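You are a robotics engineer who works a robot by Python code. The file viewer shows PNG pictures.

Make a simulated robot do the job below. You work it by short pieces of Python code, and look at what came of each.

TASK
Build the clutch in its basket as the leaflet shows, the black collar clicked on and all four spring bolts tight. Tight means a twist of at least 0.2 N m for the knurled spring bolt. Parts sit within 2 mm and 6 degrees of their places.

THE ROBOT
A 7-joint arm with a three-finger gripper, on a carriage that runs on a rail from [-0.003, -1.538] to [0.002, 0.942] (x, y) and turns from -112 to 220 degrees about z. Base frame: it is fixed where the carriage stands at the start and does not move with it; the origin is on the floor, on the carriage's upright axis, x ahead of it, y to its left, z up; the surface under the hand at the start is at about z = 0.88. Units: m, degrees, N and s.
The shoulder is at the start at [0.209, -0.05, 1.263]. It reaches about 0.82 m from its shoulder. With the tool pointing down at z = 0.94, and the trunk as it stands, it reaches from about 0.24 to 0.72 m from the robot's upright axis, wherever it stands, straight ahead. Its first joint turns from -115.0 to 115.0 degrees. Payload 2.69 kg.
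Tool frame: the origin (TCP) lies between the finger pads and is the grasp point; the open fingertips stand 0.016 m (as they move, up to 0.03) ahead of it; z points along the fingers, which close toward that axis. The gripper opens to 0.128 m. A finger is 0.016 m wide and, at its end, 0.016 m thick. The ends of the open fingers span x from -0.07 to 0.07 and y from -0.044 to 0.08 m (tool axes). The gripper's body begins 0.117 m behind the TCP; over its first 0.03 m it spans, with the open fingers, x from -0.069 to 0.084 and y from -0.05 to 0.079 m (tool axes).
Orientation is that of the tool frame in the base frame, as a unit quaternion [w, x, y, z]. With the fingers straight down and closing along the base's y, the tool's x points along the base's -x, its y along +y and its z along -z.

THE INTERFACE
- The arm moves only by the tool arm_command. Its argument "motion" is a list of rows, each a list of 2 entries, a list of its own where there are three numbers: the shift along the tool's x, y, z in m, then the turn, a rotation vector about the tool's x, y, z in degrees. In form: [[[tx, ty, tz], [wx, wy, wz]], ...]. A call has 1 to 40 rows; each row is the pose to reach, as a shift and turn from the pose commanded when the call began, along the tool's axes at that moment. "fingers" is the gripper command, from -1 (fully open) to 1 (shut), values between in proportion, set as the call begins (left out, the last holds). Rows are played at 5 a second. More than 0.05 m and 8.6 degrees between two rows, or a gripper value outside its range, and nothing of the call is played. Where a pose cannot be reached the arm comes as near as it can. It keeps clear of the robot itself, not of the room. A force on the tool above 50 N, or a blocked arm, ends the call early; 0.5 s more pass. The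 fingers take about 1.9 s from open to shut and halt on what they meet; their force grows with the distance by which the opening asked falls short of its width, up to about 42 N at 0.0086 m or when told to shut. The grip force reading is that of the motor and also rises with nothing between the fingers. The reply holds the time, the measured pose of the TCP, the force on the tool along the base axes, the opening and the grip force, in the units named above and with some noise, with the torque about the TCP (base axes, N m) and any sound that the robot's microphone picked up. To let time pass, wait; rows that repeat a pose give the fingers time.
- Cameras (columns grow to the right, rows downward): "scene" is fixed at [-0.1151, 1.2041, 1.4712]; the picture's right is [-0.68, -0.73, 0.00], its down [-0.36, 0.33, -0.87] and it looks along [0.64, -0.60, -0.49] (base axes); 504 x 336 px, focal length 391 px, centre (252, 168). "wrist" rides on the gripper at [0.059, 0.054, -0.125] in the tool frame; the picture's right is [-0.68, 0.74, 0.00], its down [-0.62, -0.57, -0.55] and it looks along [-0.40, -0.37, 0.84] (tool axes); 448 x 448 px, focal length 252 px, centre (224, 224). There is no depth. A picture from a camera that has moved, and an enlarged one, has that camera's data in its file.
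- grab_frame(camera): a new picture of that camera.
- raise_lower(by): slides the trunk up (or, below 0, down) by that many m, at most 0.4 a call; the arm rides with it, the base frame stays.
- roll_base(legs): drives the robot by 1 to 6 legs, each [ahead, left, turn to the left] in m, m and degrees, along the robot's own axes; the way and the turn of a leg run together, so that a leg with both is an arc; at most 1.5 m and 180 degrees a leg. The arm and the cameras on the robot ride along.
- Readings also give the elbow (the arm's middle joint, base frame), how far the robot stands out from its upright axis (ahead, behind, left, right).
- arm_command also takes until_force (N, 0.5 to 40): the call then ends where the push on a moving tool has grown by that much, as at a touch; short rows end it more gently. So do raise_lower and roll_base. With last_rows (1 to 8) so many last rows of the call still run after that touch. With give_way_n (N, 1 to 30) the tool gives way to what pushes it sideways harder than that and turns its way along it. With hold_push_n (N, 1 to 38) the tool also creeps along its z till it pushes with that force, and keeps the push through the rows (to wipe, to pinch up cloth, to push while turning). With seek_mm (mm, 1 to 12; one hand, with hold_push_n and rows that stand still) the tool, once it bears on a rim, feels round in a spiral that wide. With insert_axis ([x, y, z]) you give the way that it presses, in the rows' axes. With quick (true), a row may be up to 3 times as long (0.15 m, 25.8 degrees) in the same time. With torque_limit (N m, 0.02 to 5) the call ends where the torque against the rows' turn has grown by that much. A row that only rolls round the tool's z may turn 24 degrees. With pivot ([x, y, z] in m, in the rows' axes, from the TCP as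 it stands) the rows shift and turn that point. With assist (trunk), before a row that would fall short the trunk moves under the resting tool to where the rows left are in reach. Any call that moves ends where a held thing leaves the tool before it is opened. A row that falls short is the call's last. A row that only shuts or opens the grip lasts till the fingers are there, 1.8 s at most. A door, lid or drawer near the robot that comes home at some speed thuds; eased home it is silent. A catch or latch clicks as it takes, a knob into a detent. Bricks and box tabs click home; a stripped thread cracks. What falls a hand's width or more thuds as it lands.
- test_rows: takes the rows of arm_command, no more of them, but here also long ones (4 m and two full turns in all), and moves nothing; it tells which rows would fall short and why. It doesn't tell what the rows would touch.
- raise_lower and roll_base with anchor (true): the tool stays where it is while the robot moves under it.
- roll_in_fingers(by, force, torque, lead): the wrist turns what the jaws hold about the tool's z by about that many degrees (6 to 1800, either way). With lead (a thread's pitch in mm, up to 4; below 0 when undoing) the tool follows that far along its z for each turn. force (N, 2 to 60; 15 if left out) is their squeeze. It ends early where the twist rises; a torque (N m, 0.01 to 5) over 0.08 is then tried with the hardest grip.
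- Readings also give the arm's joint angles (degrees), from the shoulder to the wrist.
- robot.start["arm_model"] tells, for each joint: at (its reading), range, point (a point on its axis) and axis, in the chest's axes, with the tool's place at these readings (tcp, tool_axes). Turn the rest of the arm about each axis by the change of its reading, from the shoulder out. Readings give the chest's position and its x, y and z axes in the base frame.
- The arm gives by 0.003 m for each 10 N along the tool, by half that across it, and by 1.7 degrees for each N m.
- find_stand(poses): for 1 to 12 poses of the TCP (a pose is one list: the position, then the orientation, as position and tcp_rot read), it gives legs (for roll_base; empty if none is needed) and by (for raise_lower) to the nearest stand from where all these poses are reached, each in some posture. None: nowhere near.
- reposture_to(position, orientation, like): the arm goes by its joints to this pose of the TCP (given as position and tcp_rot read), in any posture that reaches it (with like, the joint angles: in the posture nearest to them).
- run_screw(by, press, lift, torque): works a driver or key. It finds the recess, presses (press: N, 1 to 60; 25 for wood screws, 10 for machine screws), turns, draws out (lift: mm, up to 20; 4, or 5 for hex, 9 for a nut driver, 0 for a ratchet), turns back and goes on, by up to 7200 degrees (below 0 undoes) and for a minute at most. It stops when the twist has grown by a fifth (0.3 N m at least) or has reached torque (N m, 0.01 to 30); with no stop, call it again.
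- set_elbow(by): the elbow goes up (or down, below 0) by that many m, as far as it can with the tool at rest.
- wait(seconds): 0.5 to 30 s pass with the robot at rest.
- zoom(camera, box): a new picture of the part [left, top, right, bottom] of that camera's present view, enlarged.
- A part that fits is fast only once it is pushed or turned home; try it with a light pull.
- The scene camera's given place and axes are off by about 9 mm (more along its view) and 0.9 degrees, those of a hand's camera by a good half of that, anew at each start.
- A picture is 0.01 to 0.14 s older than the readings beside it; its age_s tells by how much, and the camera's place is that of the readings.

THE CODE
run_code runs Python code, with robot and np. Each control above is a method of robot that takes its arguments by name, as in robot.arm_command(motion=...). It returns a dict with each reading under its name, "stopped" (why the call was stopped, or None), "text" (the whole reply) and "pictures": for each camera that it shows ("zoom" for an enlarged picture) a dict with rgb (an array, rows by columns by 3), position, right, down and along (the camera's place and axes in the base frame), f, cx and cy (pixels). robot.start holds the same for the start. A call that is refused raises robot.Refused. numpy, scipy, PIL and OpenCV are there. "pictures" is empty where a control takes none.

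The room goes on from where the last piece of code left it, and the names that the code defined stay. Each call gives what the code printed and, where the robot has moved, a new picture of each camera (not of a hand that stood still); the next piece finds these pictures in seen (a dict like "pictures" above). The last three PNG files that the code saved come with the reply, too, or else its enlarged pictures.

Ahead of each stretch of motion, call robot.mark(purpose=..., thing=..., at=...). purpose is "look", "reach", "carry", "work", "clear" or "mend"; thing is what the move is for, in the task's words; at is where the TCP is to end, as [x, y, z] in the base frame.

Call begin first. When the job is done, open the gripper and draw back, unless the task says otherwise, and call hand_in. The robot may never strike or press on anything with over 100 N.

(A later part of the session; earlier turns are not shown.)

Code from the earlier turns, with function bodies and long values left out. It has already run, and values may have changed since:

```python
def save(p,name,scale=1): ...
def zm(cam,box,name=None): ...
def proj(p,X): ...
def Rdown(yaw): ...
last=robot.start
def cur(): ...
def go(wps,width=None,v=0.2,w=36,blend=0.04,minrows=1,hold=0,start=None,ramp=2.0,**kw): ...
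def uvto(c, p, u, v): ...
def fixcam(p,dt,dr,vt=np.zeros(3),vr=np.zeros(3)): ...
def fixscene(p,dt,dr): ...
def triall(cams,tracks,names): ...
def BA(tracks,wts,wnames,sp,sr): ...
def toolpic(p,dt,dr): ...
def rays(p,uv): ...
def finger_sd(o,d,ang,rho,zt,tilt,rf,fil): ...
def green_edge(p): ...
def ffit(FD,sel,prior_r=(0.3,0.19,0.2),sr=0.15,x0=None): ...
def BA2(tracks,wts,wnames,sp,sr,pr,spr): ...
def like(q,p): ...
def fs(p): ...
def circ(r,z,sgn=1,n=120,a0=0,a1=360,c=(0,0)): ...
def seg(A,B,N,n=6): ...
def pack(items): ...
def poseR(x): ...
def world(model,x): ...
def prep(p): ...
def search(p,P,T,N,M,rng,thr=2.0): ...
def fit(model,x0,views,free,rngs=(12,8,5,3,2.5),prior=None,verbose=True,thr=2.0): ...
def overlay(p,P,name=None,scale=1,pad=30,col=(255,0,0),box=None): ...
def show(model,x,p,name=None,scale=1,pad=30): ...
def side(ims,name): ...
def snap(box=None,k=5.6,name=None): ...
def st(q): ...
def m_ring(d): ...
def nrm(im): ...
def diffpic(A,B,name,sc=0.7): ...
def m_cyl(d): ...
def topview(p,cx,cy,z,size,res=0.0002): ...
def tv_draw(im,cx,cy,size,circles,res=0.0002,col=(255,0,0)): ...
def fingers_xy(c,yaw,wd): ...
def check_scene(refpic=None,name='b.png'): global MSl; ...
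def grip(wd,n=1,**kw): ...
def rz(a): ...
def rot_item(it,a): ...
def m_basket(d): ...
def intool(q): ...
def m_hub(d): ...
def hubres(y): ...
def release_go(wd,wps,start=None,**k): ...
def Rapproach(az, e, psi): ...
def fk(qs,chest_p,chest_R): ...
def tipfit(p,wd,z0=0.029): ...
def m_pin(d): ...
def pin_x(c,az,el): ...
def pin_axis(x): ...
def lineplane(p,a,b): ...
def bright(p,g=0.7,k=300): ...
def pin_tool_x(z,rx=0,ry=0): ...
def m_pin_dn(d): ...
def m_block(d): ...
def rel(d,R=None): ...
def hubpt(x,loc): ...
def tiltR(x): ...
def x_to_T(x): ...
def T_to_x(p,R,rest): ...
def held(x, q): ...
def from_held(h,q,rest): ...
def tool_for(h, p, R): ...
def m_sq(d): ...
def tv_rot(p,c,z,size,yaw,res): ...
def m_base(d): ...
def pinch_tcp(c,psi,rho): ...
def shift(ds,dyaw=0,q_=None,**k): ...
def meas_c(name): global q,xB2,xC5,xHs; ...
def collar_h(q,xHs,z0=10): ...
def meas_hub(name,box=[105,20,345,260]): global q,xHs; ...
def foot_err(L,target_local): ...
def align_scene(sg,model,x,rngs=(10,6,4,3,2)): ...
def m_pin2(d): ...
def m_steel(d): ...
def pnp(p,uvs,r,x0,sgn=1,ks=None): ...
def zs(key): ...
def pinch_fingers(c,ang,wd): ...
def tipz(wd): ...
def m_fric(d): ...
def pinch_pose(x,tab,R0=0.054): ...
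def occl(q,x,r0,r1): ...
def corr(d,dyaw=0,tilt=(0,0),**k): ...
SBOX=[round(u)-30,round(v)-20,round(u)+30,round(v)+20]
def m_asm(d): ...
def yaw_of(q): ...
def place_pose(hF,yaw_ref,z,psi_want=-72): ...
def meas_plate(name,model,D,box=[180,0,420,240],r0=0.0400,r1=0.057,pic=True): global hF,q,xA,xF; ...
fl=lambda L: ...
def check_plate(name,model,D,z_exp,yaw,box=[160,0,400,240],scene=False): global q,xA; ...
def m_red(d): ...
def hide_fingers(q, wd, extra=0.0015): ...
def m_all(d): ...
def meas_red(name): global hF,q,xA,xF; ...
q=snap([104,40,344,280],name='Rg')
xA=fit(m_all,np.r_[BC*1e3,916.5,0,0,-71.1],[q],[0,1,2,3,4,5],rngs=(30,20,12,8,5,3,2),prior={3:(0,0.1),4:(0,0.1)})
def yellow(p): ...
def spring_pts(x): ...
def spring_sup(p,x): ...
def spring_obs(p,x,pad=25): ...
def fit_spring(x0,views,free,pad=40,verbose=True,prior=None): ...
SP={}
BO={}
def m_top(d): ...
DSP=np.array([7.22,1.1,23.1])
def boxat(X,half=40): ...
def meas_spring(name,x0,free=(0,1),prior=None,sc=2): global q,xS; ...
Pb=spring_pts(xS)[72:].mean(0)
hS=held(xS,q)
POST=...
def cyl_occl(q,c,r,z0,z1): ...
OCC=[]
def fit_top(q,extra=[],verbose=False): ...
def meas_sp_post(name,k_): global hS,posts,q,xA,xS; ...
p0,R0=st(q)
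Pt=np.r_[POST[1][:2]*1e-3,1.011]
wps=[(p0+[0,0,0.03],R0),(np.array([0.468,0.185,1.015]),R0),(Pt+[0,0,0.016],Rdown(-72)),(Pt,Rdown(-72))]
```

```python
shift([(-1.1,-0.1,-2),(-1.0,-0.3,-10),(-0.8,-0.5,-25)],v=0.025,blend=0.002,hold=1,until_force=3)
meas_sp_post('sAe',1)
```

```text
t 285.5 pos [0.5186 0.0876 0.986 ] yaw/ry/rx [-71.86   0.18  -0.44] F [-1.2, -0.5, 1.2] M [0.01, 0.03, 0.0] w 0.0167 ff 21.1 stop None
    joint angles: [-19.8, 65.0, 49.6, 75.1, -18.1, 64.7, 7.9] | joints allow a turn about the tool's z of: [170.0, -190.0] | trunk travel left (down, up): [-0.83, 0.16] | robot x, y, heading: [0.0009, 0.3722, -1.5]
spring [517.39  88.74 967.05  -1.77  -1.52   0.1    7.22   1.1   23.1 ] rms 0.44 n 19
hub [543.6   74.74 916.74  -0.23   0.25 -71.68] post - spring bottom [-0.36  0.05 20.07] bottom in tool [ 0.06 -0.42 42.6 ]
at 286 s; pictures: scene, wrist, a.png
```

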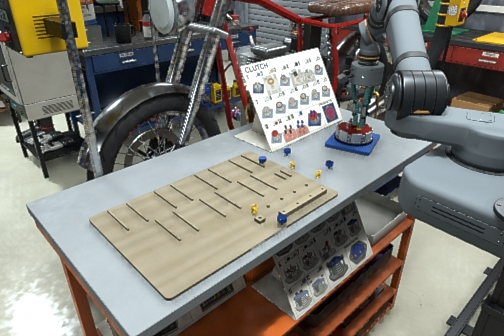

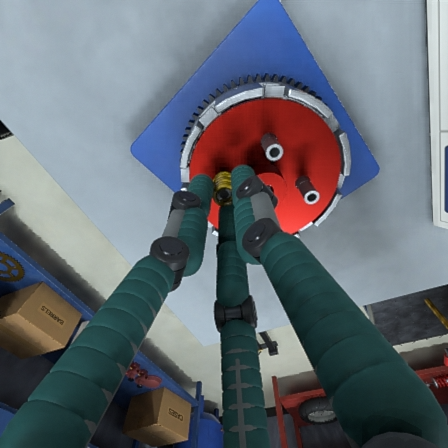

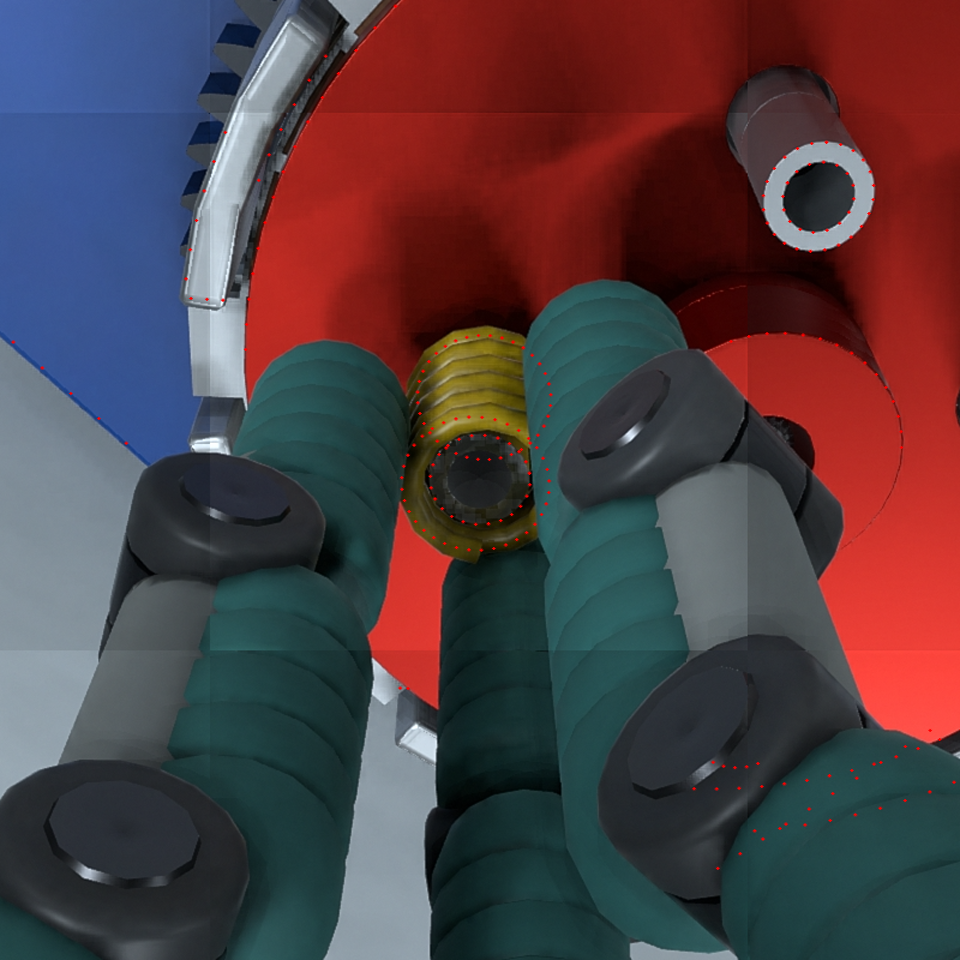

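```python
def next_spring(nm,label,thing_done):
    p0,R0=st(q)
    robot.mark(purpose='clear',thing=thing_done,at=(p0+[0,0,0.025]).tolist())
    release_go(0.025,[(p0+[0,0,0.022],R0)],start=(p0,R0),v=0.1,hold=0,ramp=1)
    Ph=np.r_[SP[nm][:2]*1e-3,SP[nm][2]*1e-3+0.044]; Rp=Rdown(-72)
    robot.mark(purpose='reach',thing=label,at=[*Ph[:2],Ph[2]-0.024])
    p1,R1=cur(); d=(Ph-p1)[:2]; d=d/np.linalg.norm(d)
    wps=[(np.r_[Ph[:2]-0.04*d,1.008],Rp),(Ph,Rp)]
    go(wps,width=0.030,v=0.22,hold=1,blend=0.05,ramp=3)
    print('cmd',Ph); meas_spring('s'+nm+'a',SP[nm]); print('meas-cmd',((q['pt']-Ph)*1e3).round(1))
    save(fs(zm('scene',SBOX)),'b.png',1.5)
OCC.append((POST[1][:2]*1e-3,0.0088,0.940,0.963))
next_spring('B','spring 2','spring 1')
```

```text
t 286.7 pos [0.5184 0.0882 1.0081] yaw/ry/rx [-71.86   0.18  -0.44] F [-0.7, -0.2, 0.4] M [-0.01, 0.01, 0.0] w 0.0246 ff 0.0 stop None
    joint angles: [-18.8, 63.8, 46.8, 75.0, -19.1, 68.1, 7.0] | joints allow a turn about the tool's z of: [170.0, -190.0] | trunk travel left (down, up): [-0.83, 0.16] | robot x, y, heading: [0.0009, 0.3722, -1.5]
t 289.1 pos [0.4745 0.3626 0.9498] yaw/ry/rx [-71.93   0.12   0.23] F [-0.3, 0.5, -1.2] M [0.04, -0.01, 0.0] w 0.03 ff 0.1 stop None
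    joint angles: [-62.0, 83.9, 40.7, 107.3, -9.1, 37.4, 38.5] | joints allow a turn about the tool's z of: [130.0, -220.0] | trunk travel left (down, up): [-0.83, 0.16] | robot x, y, heading: [0.0009, 0.3722, -1.5]
cmd [0.4749 0.3641 0.9481]
spring [474.83 364.93 904.1    0.     0.     0.     7.22   1.1   23.1 ] rms 0.9 n 45
spring top - TCP [  0.31   1.84 -45.42]
meas-cmd [-0.4 -1.   1.4]
at 289 s; pictures: scene, wrist, a.png, b.png
```

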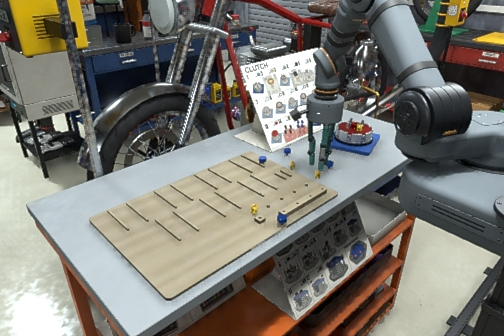

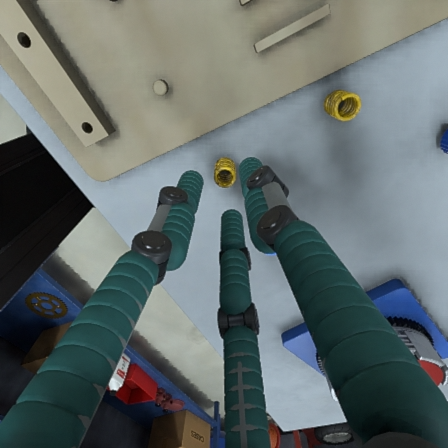

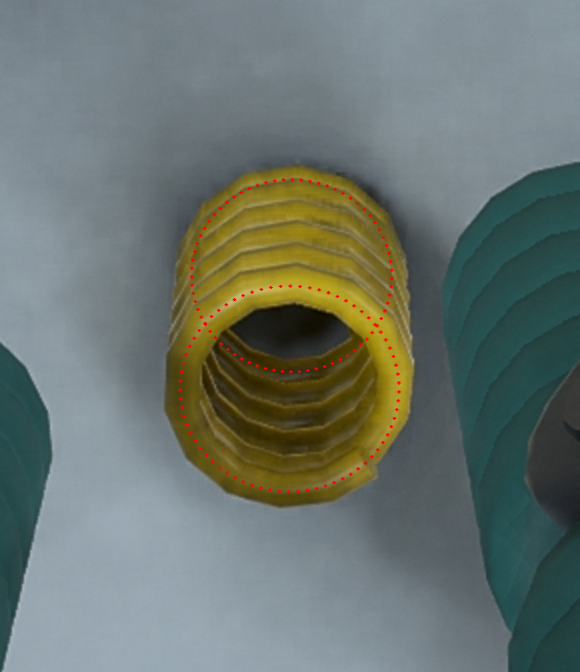

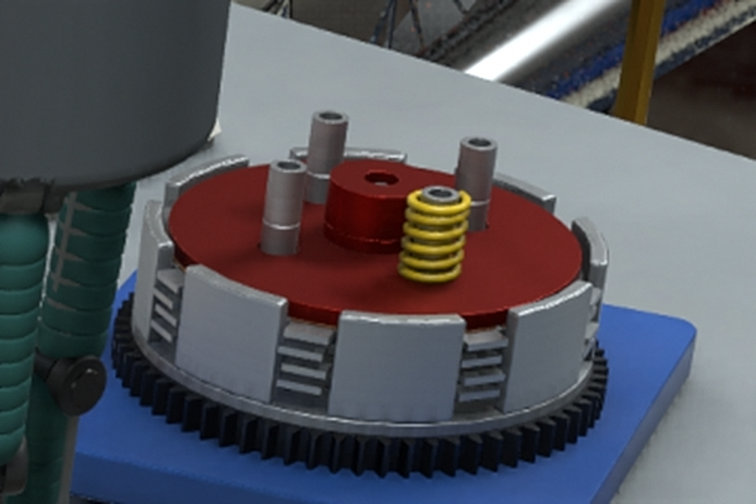

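```python
shift([(0.5,0.8,-12),(0.5,0.8,-26.3)],v=0.05,blend=0.01,hold=1)
meas_spring('sBb',xS,sc=1.2)
```

```text
t 290.4 pos [0.4752 0.365  0.9239] yaw/ry/rx [-72.02  -0.02   0.41] F [0.3, 0.2, -0.6] M [-0.01, 0.0, 0.01] w 0.03 ff 0.0 stop None
    joint angles: [-64.9, 86.7, 46.0, 104.8, -8.0, 34.1, 39.3] | joints allow a turn about the tool's z of: [130.0, -220.0] | trunk travel left (down, up): [-0.83, 0.16] | robot x, y, heading: [0.0009, 0.3722, -1.5]
spring [474.7  364.35 904.1    0.     0.     0.     7.22   1.1   23.1 ] rms 1.08 n 43
spring top - TCP [ -0.8   -0.05 -19.78]
at 290 s; pictures: scene, wrist, a.png
```

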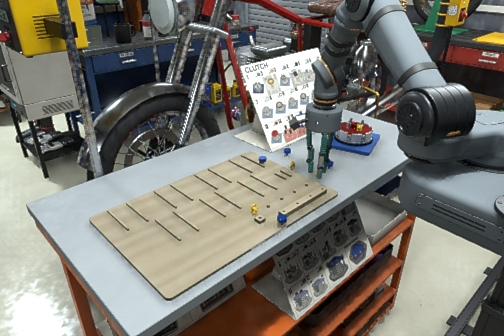

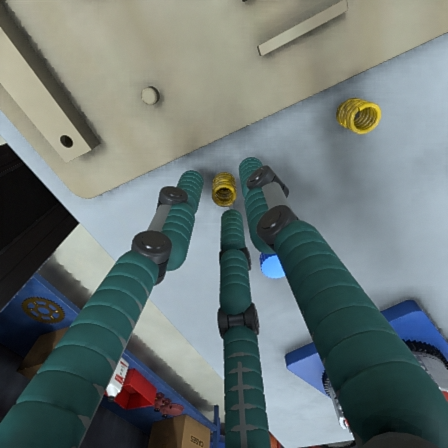

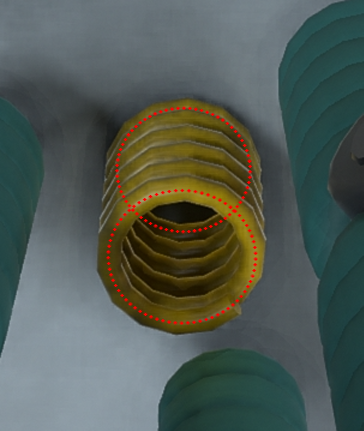

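```python
qq=snap(boxat(SP['C'][:3]*1e-3-[0,0,0.01])); SP['C']=fit_spring(SP['C'],[qq],[0,1],pad=70)
def carry_spring(nm,k_,label):
    global hS
    grip(0.011)
    meas_spring('s'+nm+'c',np.r_[q['pt'][:2]*1e3,xS[2:]],free=(0,1,3,4),prior={3:(0,2),4:(0,2)})
    if abs(last['width']-0.0167)>0.002: print('bad grip'); return
    hS=held(xS,q); p0,R0=st(q)
    Pt=np.r_[POST[k_][:2]*1e-3,0.9638+0.005+hS[0][2]+0.0231]
    robot.mark(purpose='carry',thing=label,at=[*Pt[:2],Pt[2]-0.025])
    d=(Pt-p0)[:2]; d=d/np.linalg.norm(d)
    wps=[(p0+[0,0,0.03],R0),(np.r_[p0[:2]+0.04*d,1.02],R0),(Pt+[0,0,0.016],Rdown(-72)),(Pt,Rdown(-72))]
    go(wps,start=(p0,R0),v=0.2,blend=0.03,hold=1,ramp=3.5)
    meas_sp_post('s'+nm+'d',k_); print('meas-cmd',((q['pt']-Pt)*1e3).round(1))
carry_spring('B',2,'spring 2')
```

```text
spring [565.41 375.16 904.1    0.     0.     0.     7.22   1.1   23.1 ] rms 1.64 n 48
t 291.6 pos [0.4753 0.3649 0.9239] yaw/ry/rx [-72.02  -0.02   0.41] F [0.1, 0.0, -0.2] M [0.01, 0.02, -0.02] w 0.0166 ff 20.6 stop None
    mean force: [0.02, 0.14, 0.07] | joint angles: [-64.9, 86.7, 46.0, 104.8, -8.0, 34.1, 39.3] | joints allow a turn about the tool's z of: [130.0, -220.0] | trunk travel left (down, up): [-0.83, 0.16] | robot x, y, heading: [0.0009, 0.3722, -1.5]
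spring [475.73 364.16 904.1    0.29   1.52   0.     7.22   1.1   23.1 ] rms 0.44 n 18
spring top - TCP [  0.12  -0.09 -19.77]
t 294.6 pos [0.5329 0.0491 1.011 ] yaw/ry/rx [-71.93  -0.32   0.05] F [-0.3, 0.0, 0.0] M [-0.01, -0.04, -0.02] w 0.0167 ff 19.8 stop None
    joint angles: [-11.9, 58.1, 51.8, 65.0, -20.5, 74.3, 3.3] | joints allow a turn about the tool's z of: [180.0, -190.0] | trunk travel left (down, up): [-0.83, 0.16] | robot x, y, heading: [0.0009, 0.3722, -1.5]
spring [532.78  49.98 991.22  -1.8   -2.06   0.08   7.22   1.1   23.1 ] rms 0.43 n 19
hub [544.33  73.66 916.75  -0.26   0.12 -71.83] post - spring bottom [-2.39 -1.51 -4.01] bottom in tool [-0.24 -0.19 42.84]
meas-cmd [ 2.5  1.2 -0.7]
at 295 s; pictures: scene, wrist, a.png
```

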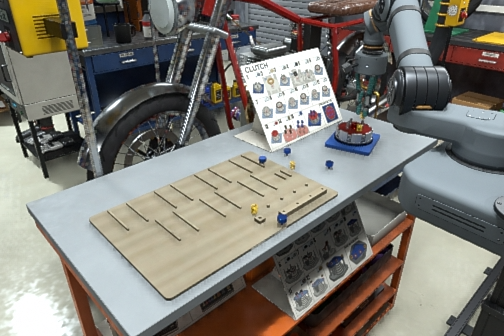

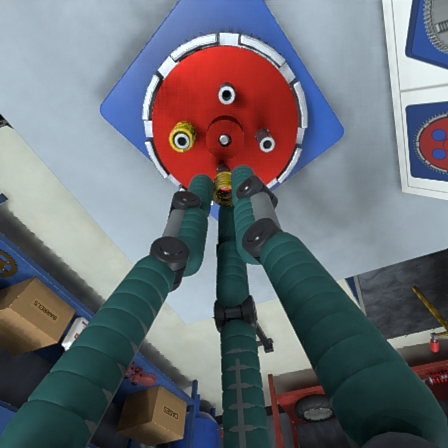

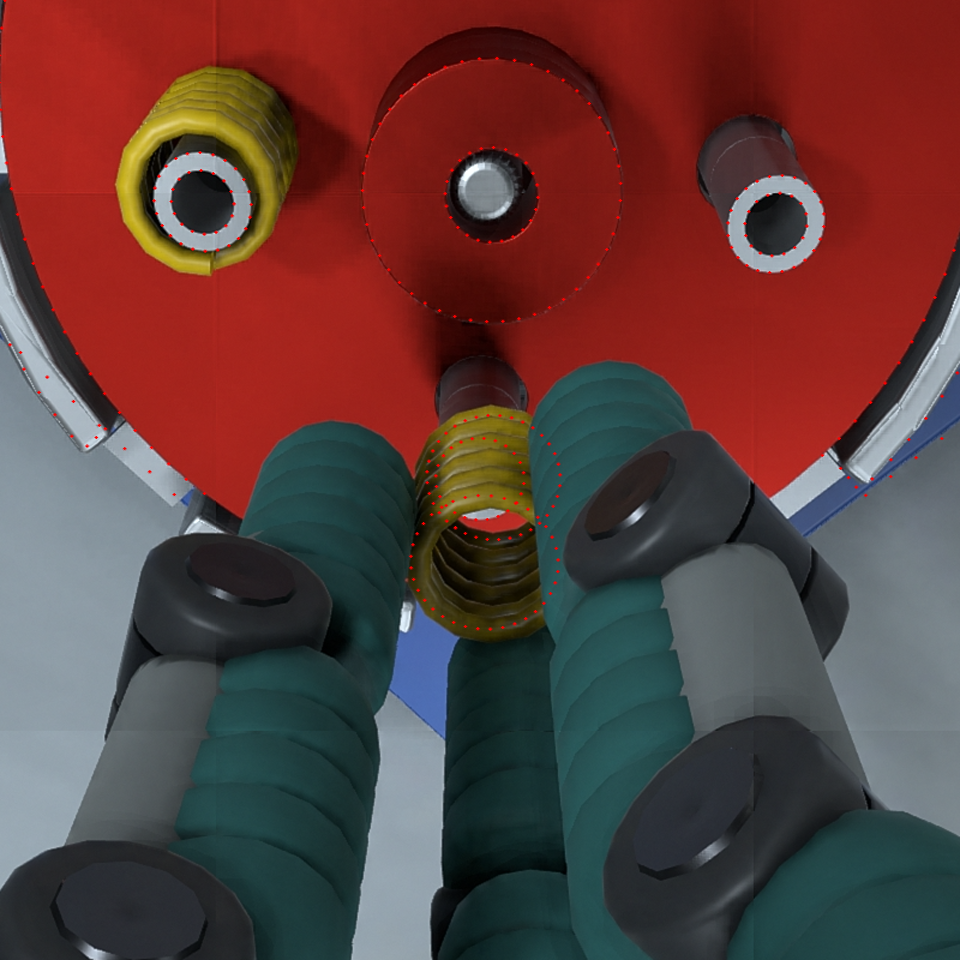

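```python
shift([(-1.9,-1.25,-1),(-1.9,-1.25,-10),(-1.9,-1.25,-24)],v=0.022,blend=0.001,hold=1,until_force=3)
meas_sp_post('sBe',2)
```

```text
t 296.1 pos [0.5299 0.0495 1.0058] yaw/ry/rx [-71.93  -0.28  -0.2 ] F [0.5, -0.6, 0.9] M [-0.03, -0.01, 0.0] w 0.0165 ff 19.3 stop stopped in row 5: the force on the tool changed by as much as was asked; the commanded pose now lies on the row's line, as far along as the tool got
    joint angles: [-12.3, 59.0, 52.0, 65.7, -20.1, 73.0, 3.4] | joints allow a turn about the tool's z of: [180.0, -190.0] | trunk travel left (down, up): [-0.831, 0.159] | robot x, y, heading: [0.0009, 0.3722, -1.5] | stopped in row 5: the force on the tool changed by as much as was asked; the commanded pose now lies on the row's line, as far along as the tool got
spring [528.7   49.78 985.54  -1.86  -3.39  -0.     7.22   1.1   23.1 ] rms 0.48 n 20
hub [543.85  74.53 916.42  -0.29   0.05 -71.96] post - spring bottom [ 0.55 -0.36  1.31] bottom in tool [-0.05 -0.05 42.82]
at 296 s; pictures: scene, wrist, a.png
```

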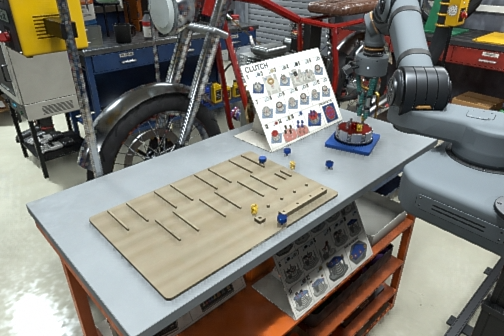

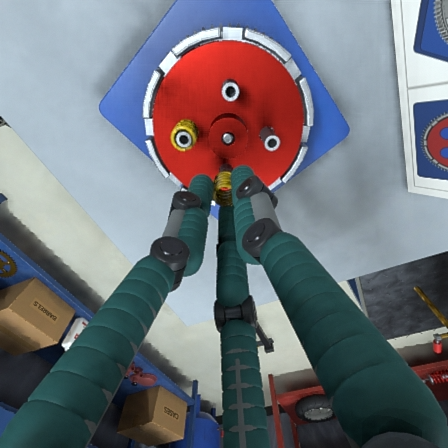

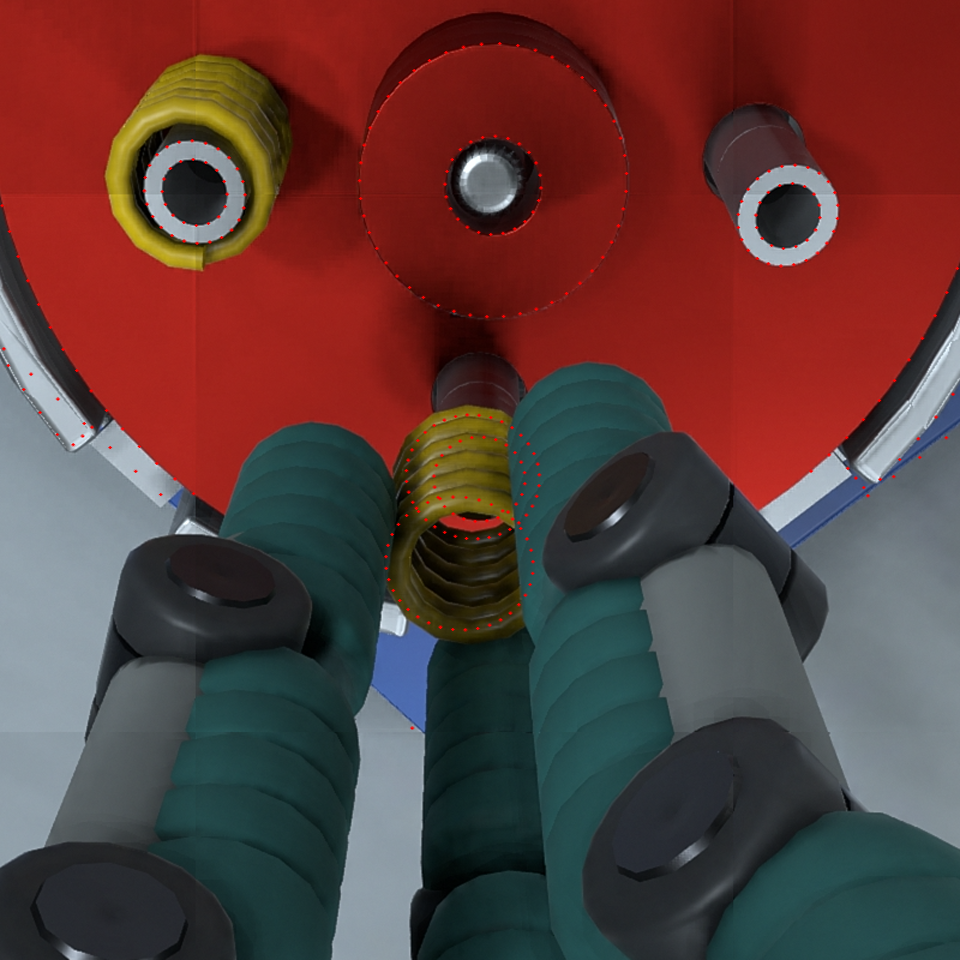

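```python
shift([(0.8,-0.45,0.6),(0.8,-0.45,-8),(0.6,-0.35,-19)],v=0.018,blend=0.0004,hold=1,until_force=3)
meas_sp_post('sBf',2)
```

```text
t 298.0 pos [0.5304 0.0484 0.9853] yaw/ry/rx [-71.93  -0.35  -0.11] F [0.3, -1.2, 0.2] M [0.01, -0.05, -0.01] w 0.0165 ff 20.3 stop None
    joint angles: [-13.0, 59.9, 54.1, 66.2, -19.0, 69.8, 4.1] | joints allow a turn about the tool's z of: [180.0, -190.0] | trunk travel left (down, up): [-0.831, 0.159] | robot x, y, heading: [0.0009, 0.3722, -1.5]
spring [529.77  48.44 966.01  -0.2   -1.68   0.03   7.22   1.1   23.1 ] rms 0.38 n 17
hub [544.31  74.14 915.59  -0.13   0.04 -71.78] post - spring bottom [ 0.71 -0.26 19.97] bottom in tool [ 0.14 -0.16 42.86]
at 298 s; pictures: scene, wrist, a.png
```

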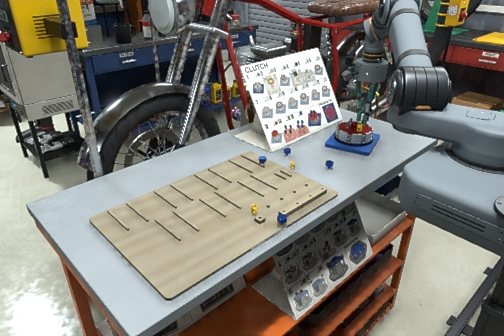

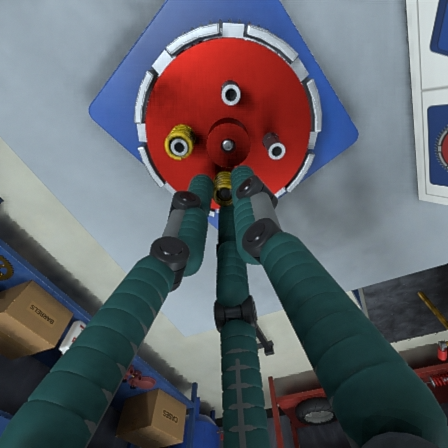

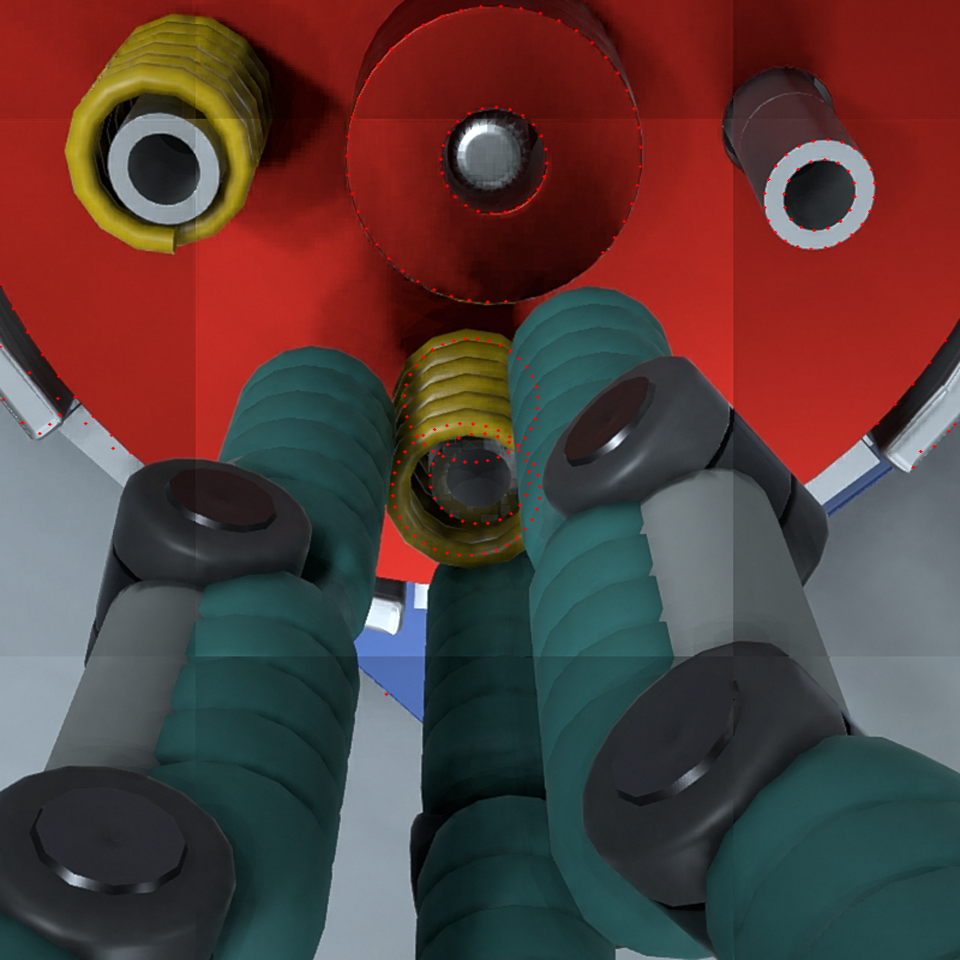

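```python
OCC.append((POST[2][:2]*1e-3,0.0088,0.940,0.961)); OCC[0]=(POST[1][:2]*1e-3,0.0088,0.940,0.961)
next_spring('C','spring 3','spring 2')
```

```text
t 299.3 pos [0.5281 0.0479 1.0073] yaw/ry/rx [-71.77  -0.23   0.12] F [0.3, -0.4, 0.3] M [0.03, -0.01, 0.02] w 0.0247 ff 0.0 stop None
    joint angles: [-11.6, 58.3, 51.7, 65.9, -20.2, 73.4, 3.1] | joints allow a turn about the tool's z of: [180.0, -190.0] | trunk travel left (down, up): [-0.831, 0.159] | robot x, y, heading: [0.0009, 0.3722, -1.5]
t 302.0 pos [0.5678 0.3763 0.9468] yaw/ry/rx [-72.34   0.14  -0.19] F [0.6, 0.4, 0.2] M [0.0, 0.01, -0.03] w 0.0295 ff 0.1 stop None
    joint angles: [-54.3, 68.8, 50.3, 86.4, -13.6, 50.5, 43.3] | joints allow a turn about the tool's z of: [130.0, -230.0] | trunk travel left (down, up): [-0.831, 0.159] | robot x, y, heading: [0.0009, 0.3722, -1.5]
cmd [0.5654 0.3752 0.9481]
spring [566.3  375.55 904.1    0.     0.     0.     7.22   1.1   23.1 ] rms 2.52 n 43
spring top - TCP [ -1.65  -0.67 -42.38]
meas-cmd [ 2.5  1.1 -1.6]
at 302 s; pictures: scene, wrist, a.png, b.png
```

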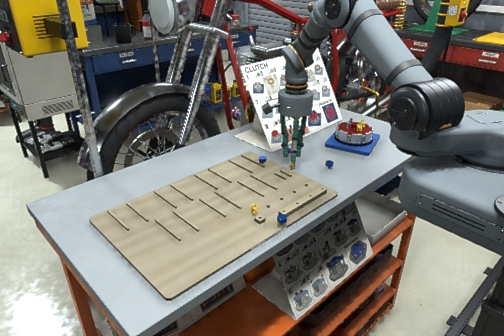

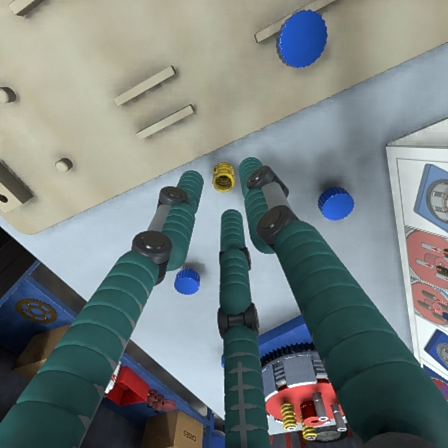

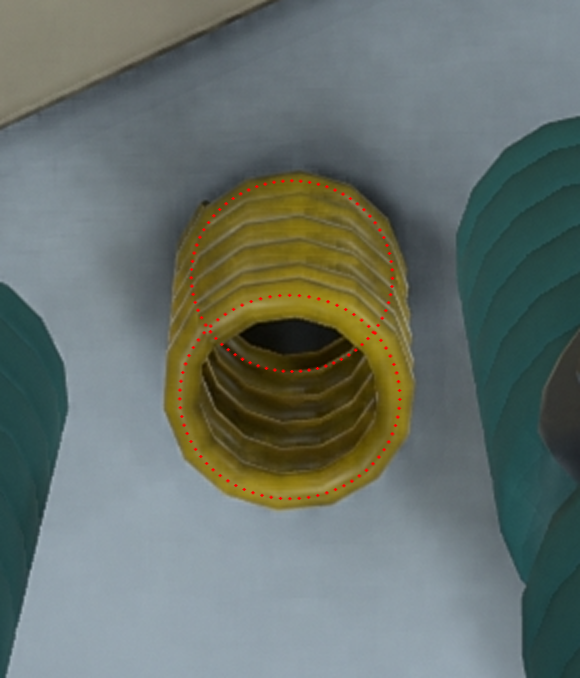

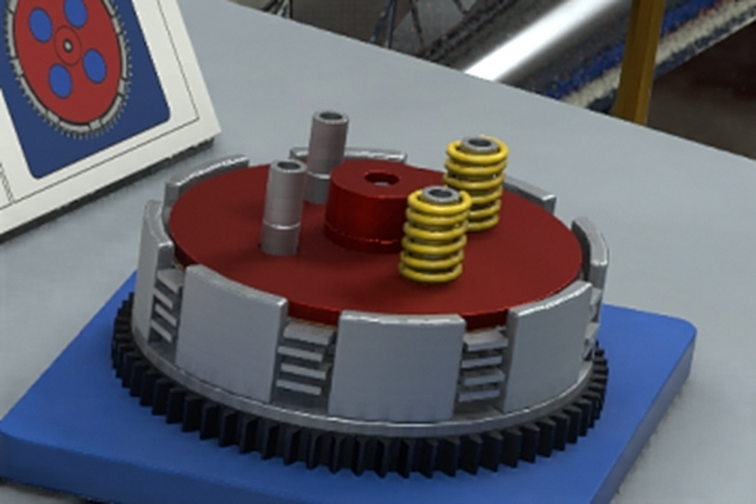

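```python
q_keep=q
for nm in 'abc':
    qq=snap(boxat(BO[nm][:3]*1e-3-[0,0,0.006]),name='bolt_'+nm+'_sC'); qq['vis']=hide_fingers(qq,last['width'])
    print(nm,BO[nm][:3].round(1)); xb_=fit(m_cyl,np.r_[BO[nm][:6],12,11.5],[qq],[0,1,6],rngs=(30,20,12,6,3,2)); del qq['vis']
q=q_keep
shift([(-0.8,-0.3,-10),(-0.8,-0.3,-23.5)],v=0.05,blend=0.01,hold=1)
meas_spring('sCb',xS,sc=1.2)
```

```text
a [485.4 293.6 906. ]
fit [488.76 293.85 906.     0.     0.     0.    11.91  11.5 ] 
 +- [0.05 0.05 0.   0.   0.   0.   0.03 0.  ] n [87] inl 73 med 0.58
b [635.1 322.5 906. ]
fit [637.6  321.26 906.     0.     0.     0.    11.78  11.5 ] 
 +- [0.03 0.04 0.   0.   0.   0.   0.03 0.  ] n [87] inl 47 med 0.85
c [637.  436.3 914.5]
fit [638.95 434.43 914.5    0.     0.     0.    11.89  11.5 ] 
 +- [0.02 0.03 0.   0.   0.   0.   0.02 0.  ] n [57] inl 40 med 0.72
t 303.2 pos [0.5679 0.3744 0.9256] yaw/ry/rx [-72.18   0.14  -0.19] F [-0.3, -0.2, 0.5] M [0.0, 0.03, -0.01] w 0.0295 ff 0.1 stop None
    joint angles: [-54.2, 68.9, 53.4, 86.0, -12.7, 47.3, 44.0] | joints allow a turn about the tool's z of: [130.0, -230.0] | trunk travel left (down, up): [-0.831, 0.159] | robot x, y, heading: [0.0009, 0.3722, -1.5]
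spring [565.71 374.96 904.1    0.     0.     0.     7.22   1.1   23.1 ] rms 2.49 n 48
spring top - TCP [ -2.79   0.04 -21.43]
at 303 s; pictures: scene, wrist, a.png
```

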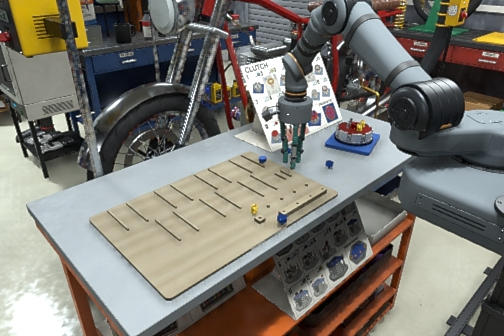

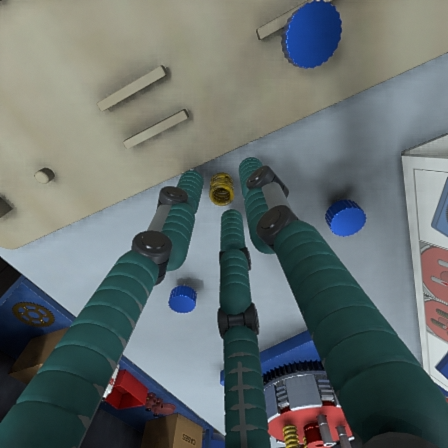

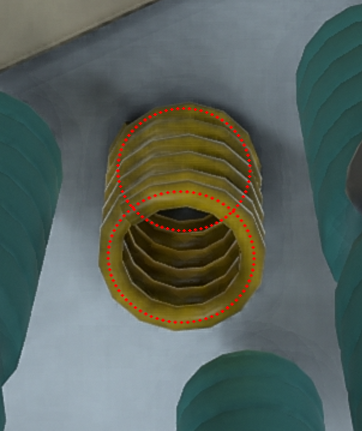

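```python
shift([(-1.9,0,-1.8)],v=0.02,hold=1)
meas_spring('sCb2',xS,sc=1.2)
```

```text
t 304.0 pos [0.566  0.3745 0.9241] yaw/ry/rx [-72.18   0.14  -0.19] F [0.2, -0.5, -0.9] M [0.06, -0.01, 0.02] w 0.0295 ff 0.1 stop None
    joint angles: [-54.5, 69.3, 53.4, 86.4, -12.5, 46.7, 44.0] | joints allow a turn about the tool's z of: [130.0, -230.0] | trunk travel left (down, up): [-0.831, 0.159] | robot x, y, heading: [0.0009, 0.3722, -1.5]
spring [565.4  375.37 904.1    0.     0.     0.     7.22   1.1   23.1 ] rms 2.92 n 45
spring top - TCP [ -0.99   0.71 -20.01]
at 304 s; pictures: scene, wrist, a.png
```

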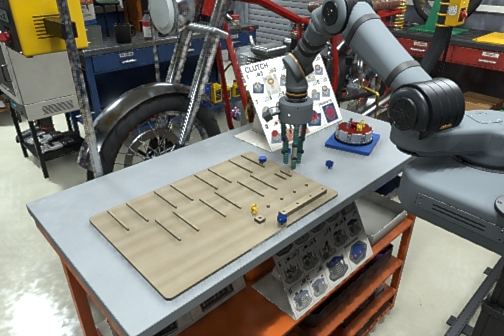

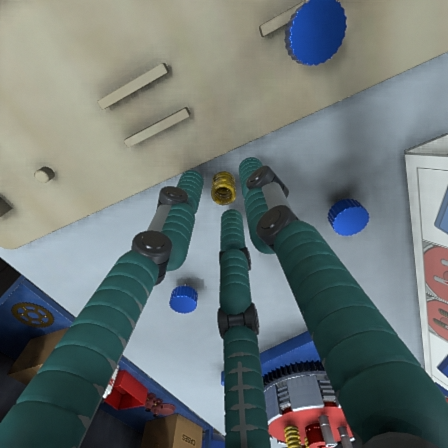

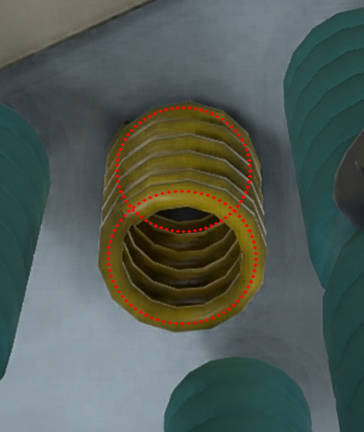

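```python
POST={k_:np.array([543.9+29.28*np.cos(np.radians(63.3+90*k_)),74.5+29.28*np.sin(np.radians(63.3+90*k_)),963.8]) for k_ in range(4)}
carry_spring('C',3,'spring 3')
```

```text
t 305.0 pos [0.566  0.3745 0.9239] yaw/ry/rx [-72.18   0.14  -0.19] F [-0.9, 0.2, 0.2] M [-0.03, -0.04, 0.0] w 0.0169 ff 21.6 stop None
    mean force: [0.0, 0.09, -0.12] | joint angles: [-54.5, 69.3, 53.4, 86.4, -12.5, 46.7, 43.9] | joints allow a turn about the tool's z of: [130.0, -230.0] | trunk travel left (down, up): [-0.831, 0.159] | robot x, y, heading: [0.0009, 0.3722, -1.5]
spring [566.82 374.8  904.1   -1.83   4.     0.     7.22   1.1   23.1 ] rms 1.05 n 19
spring top - TCP [  0.45   0.13 -19.87]
t 308.2 pos [0.5676 0.0621 1.0083] yaw/ry/rx [-72.18   0.    -0.  ] F [-0.1, -0.4, 0.3] M [0.0, -0.02, -0.02] w 0.0169 ff 20.8 stop None
    joint angles: [-8.8, 50.2, 54.8, 59.8, -21.9, 77.3, 7.5] | joints allow a turn about the tool's z of: [180.0, -190.0] | trunk travel left (down, up): [-0.831, 0.159] | robot x, y, heading: [0.0009, 0.3722, -1.5]
spring [568.07  63.16 988.54  -2.71   2.05   0.02   7.22   1.1   23.1 ] rms 0.81 n 19
hub [544.45  74.62 916.55  -0.08   0.13 -71.65] post - spring bottom [ 3.48 -0.51 -1.73] bottom in tool [-0.19 -0.87 42.93]
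meas-cmd [-2.   1.2 -3.4]
at 308 s; pictures: scene, wrist, a.png
```

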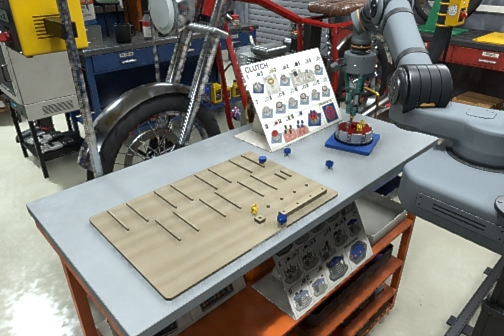

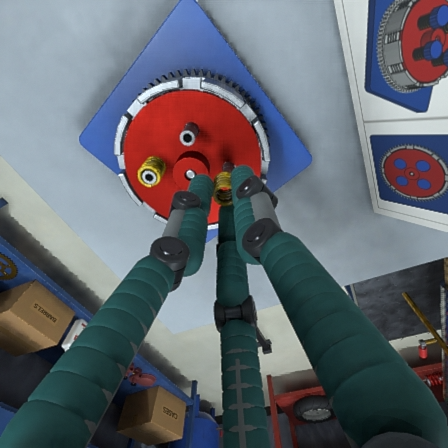

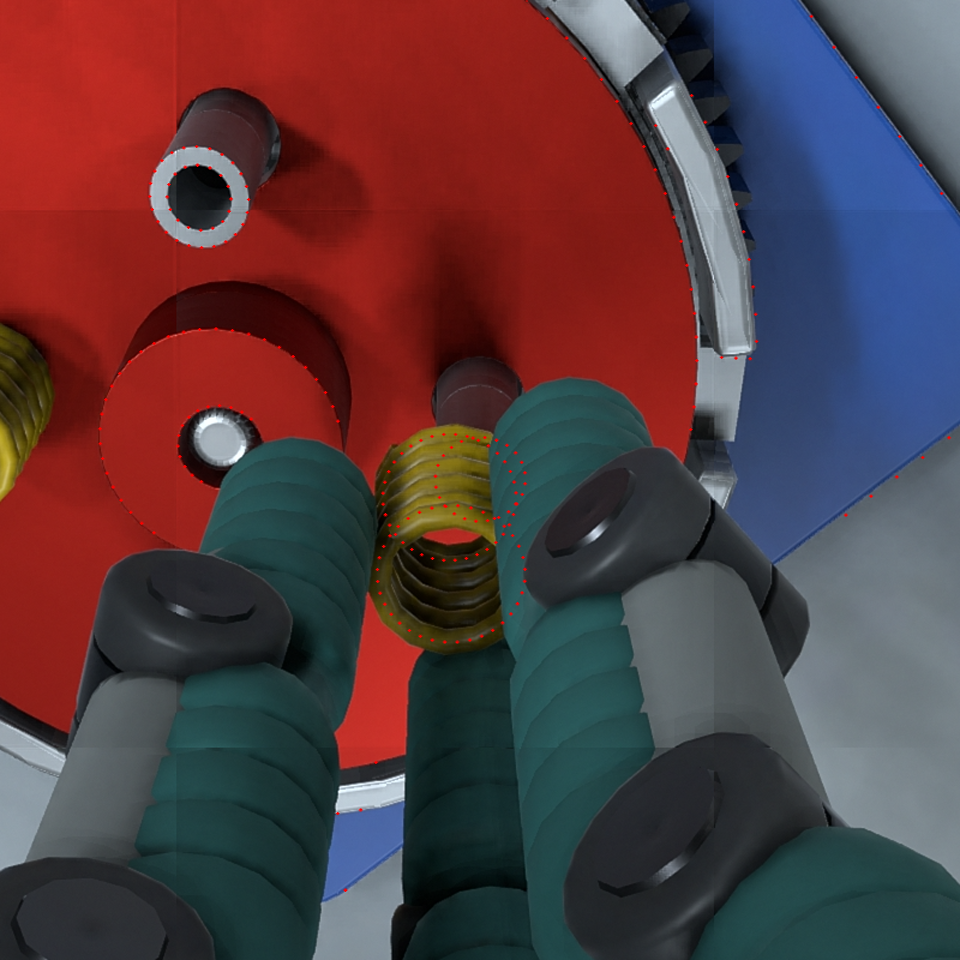

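```python
shift([(2.7,-0.2,0),(2.7,-0.2,-8),(2.7,-0.2,-22)],v=0.02,blend=0.0006,hold=1,until_force=3)
meas_sp_post('sCe',3)
```

```text
t 309.5 pos [0.5726 0.0621 1.0065] yaw/ry/rx [-72.18   0.07  -0.09] F [0.1, -1.1, 0.6] M [-0.01, 0.03, -0.02] w 0.0169 ff 21.0 stop stopped in row 4: the force on the tool changed by as much as was asked; the commanded pose now lies on the row's line, as far along as the tool got
    joint angles: [-8.1, 49.0, 55.5, 58.9, -22.1, 77.6, 7.9] | joints allow a turn about the tool's z of: [180.0, -190.0] | trunk travel left (down, up): [-0.833, 0.157] | robot x, y, heading: [0.0009, 0.3722, -1.5] | stopped in row 4: the force on the tool changed by as much as was asked; the commanded pose now lies on the row's line, as far along as the tool got
spring [572.63  62.94 986.57  -3.12   1.79   0.06   7.22   1.1   23.1 ] rms 0.83 n 19
hub [544.71  73.74 916.8   -0.1    0.23 -71.47] post - spring bottom [-0.8  -0.91  0.44] bottom in tool [ 0.01 -0.96 42.92]
at 310 s; pictures: scene, wrist, a.png
```

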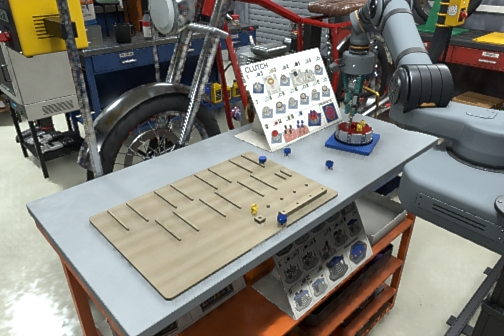

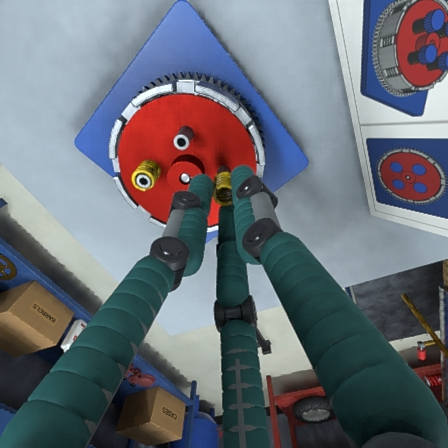

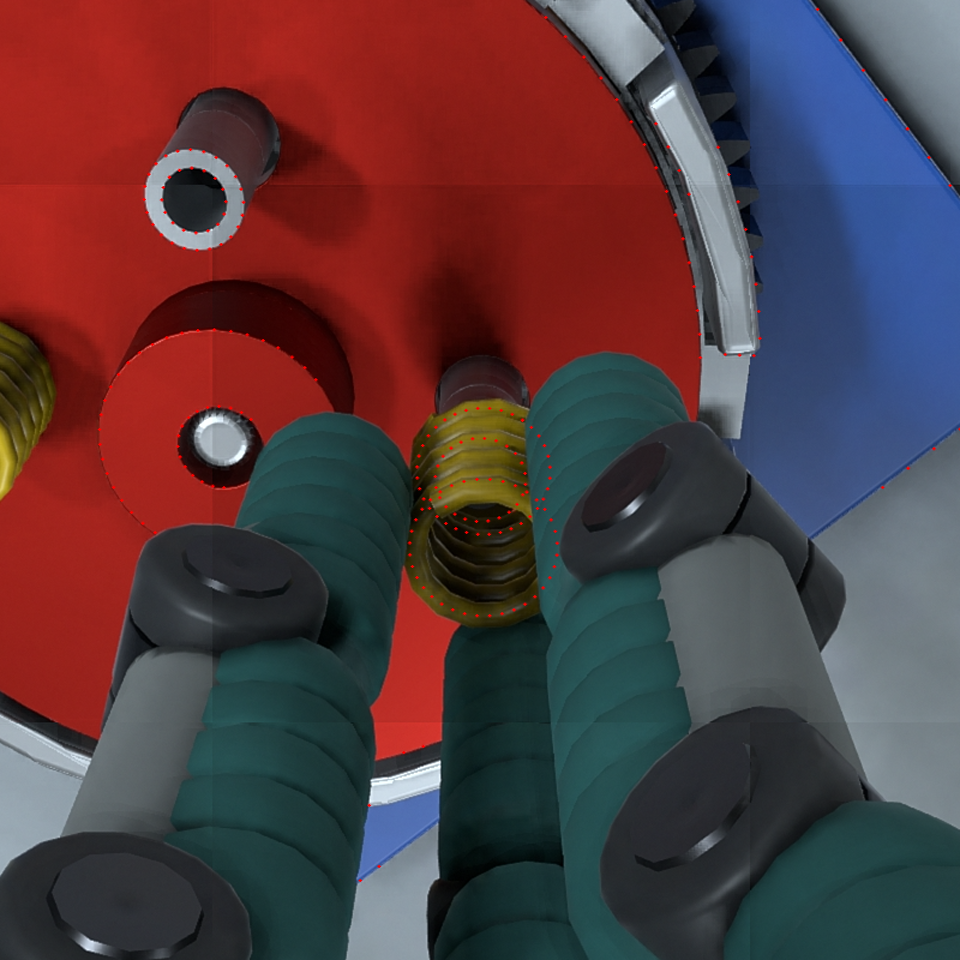

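```python
shift([(-0.6,-0.9,0.6),(-0.6,-0.9,-8),(-0.7,-1.1,-19.5)],v=0.018,blend=0.0004,hold=1,until_force=3)
meas_sp_post('sCf',3)
```

```text
t 311.5 pos [0.5716 0.0602 0.9859] yaw/ry/rx [-72.18   0.    -0.  ] F [0.5, 1.0, -0.4] M [0.06, 0.01, 0.0] w 0.0169 ff 21.5 stop None
    joint angles: [-8.6, 49.9, 57.7, 59.2, -21.0, 74.6, 8.5] | joints allow a turn about the tool's z of: [170.0, -190.0] | trunk travel left (down, up): [-0.833, 0.157] | robot x, y, heading: [0.0009, 0.3722, -1.5]
spring [570.65  61.38 966.52  -2.72   1.49  -0.     7.22   1.1   23.1 ] rms 1.25 n 19
hub [544.22  74.87 916.1   -0.19   0.05 -71.95] post - spring bottom [ 0.31  1.47 19.91] bottom in tool [ 0.11 -0.88 42.93]
at 312 s; pictures: scene, wrist, a.png
```

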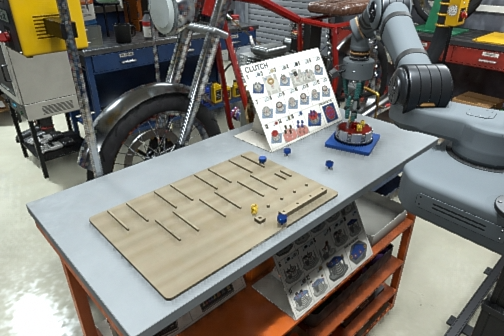

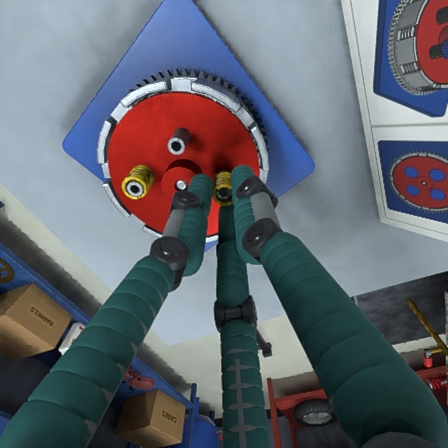

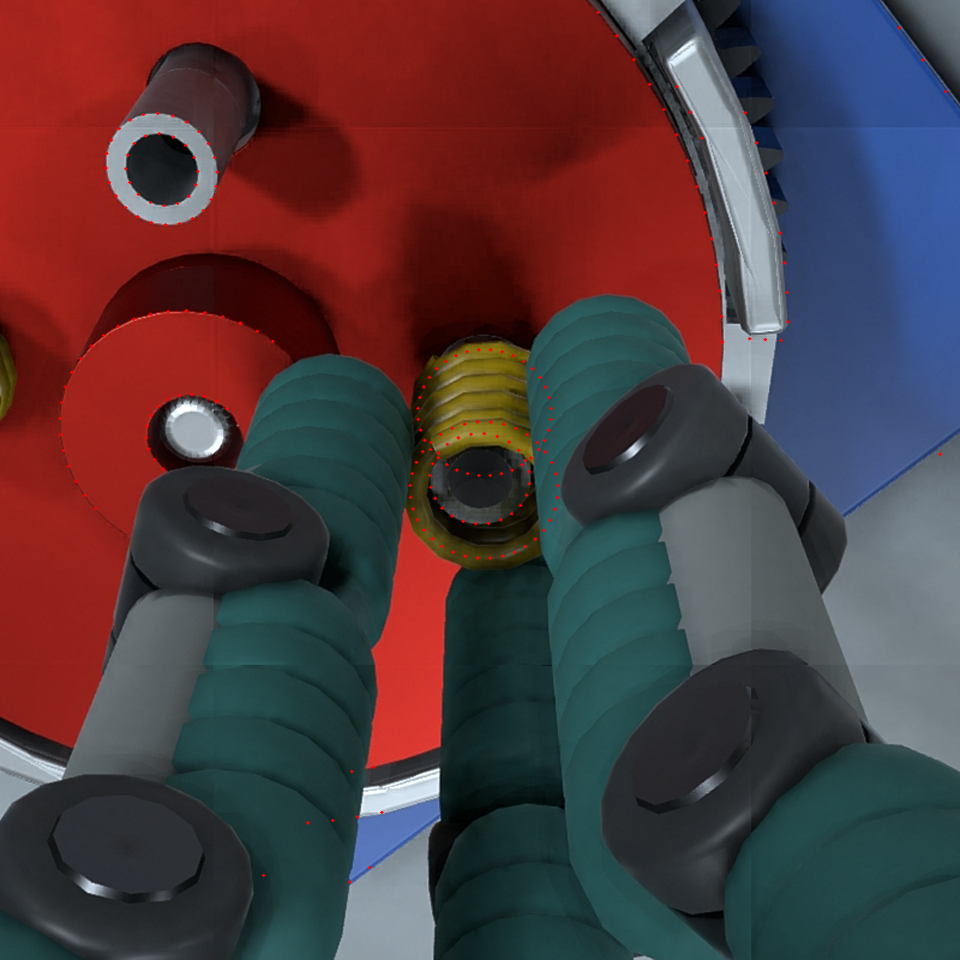

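```python
OCC.append((POST[3][:2]*1e-3,0.0088,0.940,0.961))
next_spring('D','spring 4','spring 3')
```

```text
t 312.8 pos [0.5707 0.0595 1.0072] yaw/ry/rx [-72.18   0.    -0.  ] F [0.5, -0.5, -0.9] M [-0.01, 0.0, 0.02] w 0.0249 ff 0.0 stop None
    joint angles: [-7.4, 48.5, 55.3, 59.0, -22.1, 77.7, 7.7] | joints allow a turn about the tool's z of: [180.0, -190.0] | trunk travel left (down, up): [-0.833, 0.157] | robot x, y, heading: [0.0009, 0.3722, -1.5]
t 316.8 pos [0.4637 0.6352 0.9616] yaw/ry/rx [-71.77   0.19   0.13] F [0.0, 0.0, -0.2] M [-0.01, 0.03, 0.03] w 0.0296 ff 0.0 stop None
    joint angles: [-82.3, 64.6, 43.2, 98.4, -11.4, 44.8, 76.1] | joints allow a turn about the tool's z of: [100.0, -260.0] | trunk travel left (down, up): [-0.833, 0.157] | robot x, y, heading: [0.0009, 0.3722, -1.5]
cmd [0.4666 0.6359 0.9566]
spring [465.65 636.45 912.6    0.     0.     0.     7.22   1.1   23.1 ] rms 0.66 n 40
spring top - TCP [  2.09   0.91 -48.69]
meas-cmd [-3.1 -0.4  4.7]
at 317 s; pictures: scene, wrist, a.png, b.png
```

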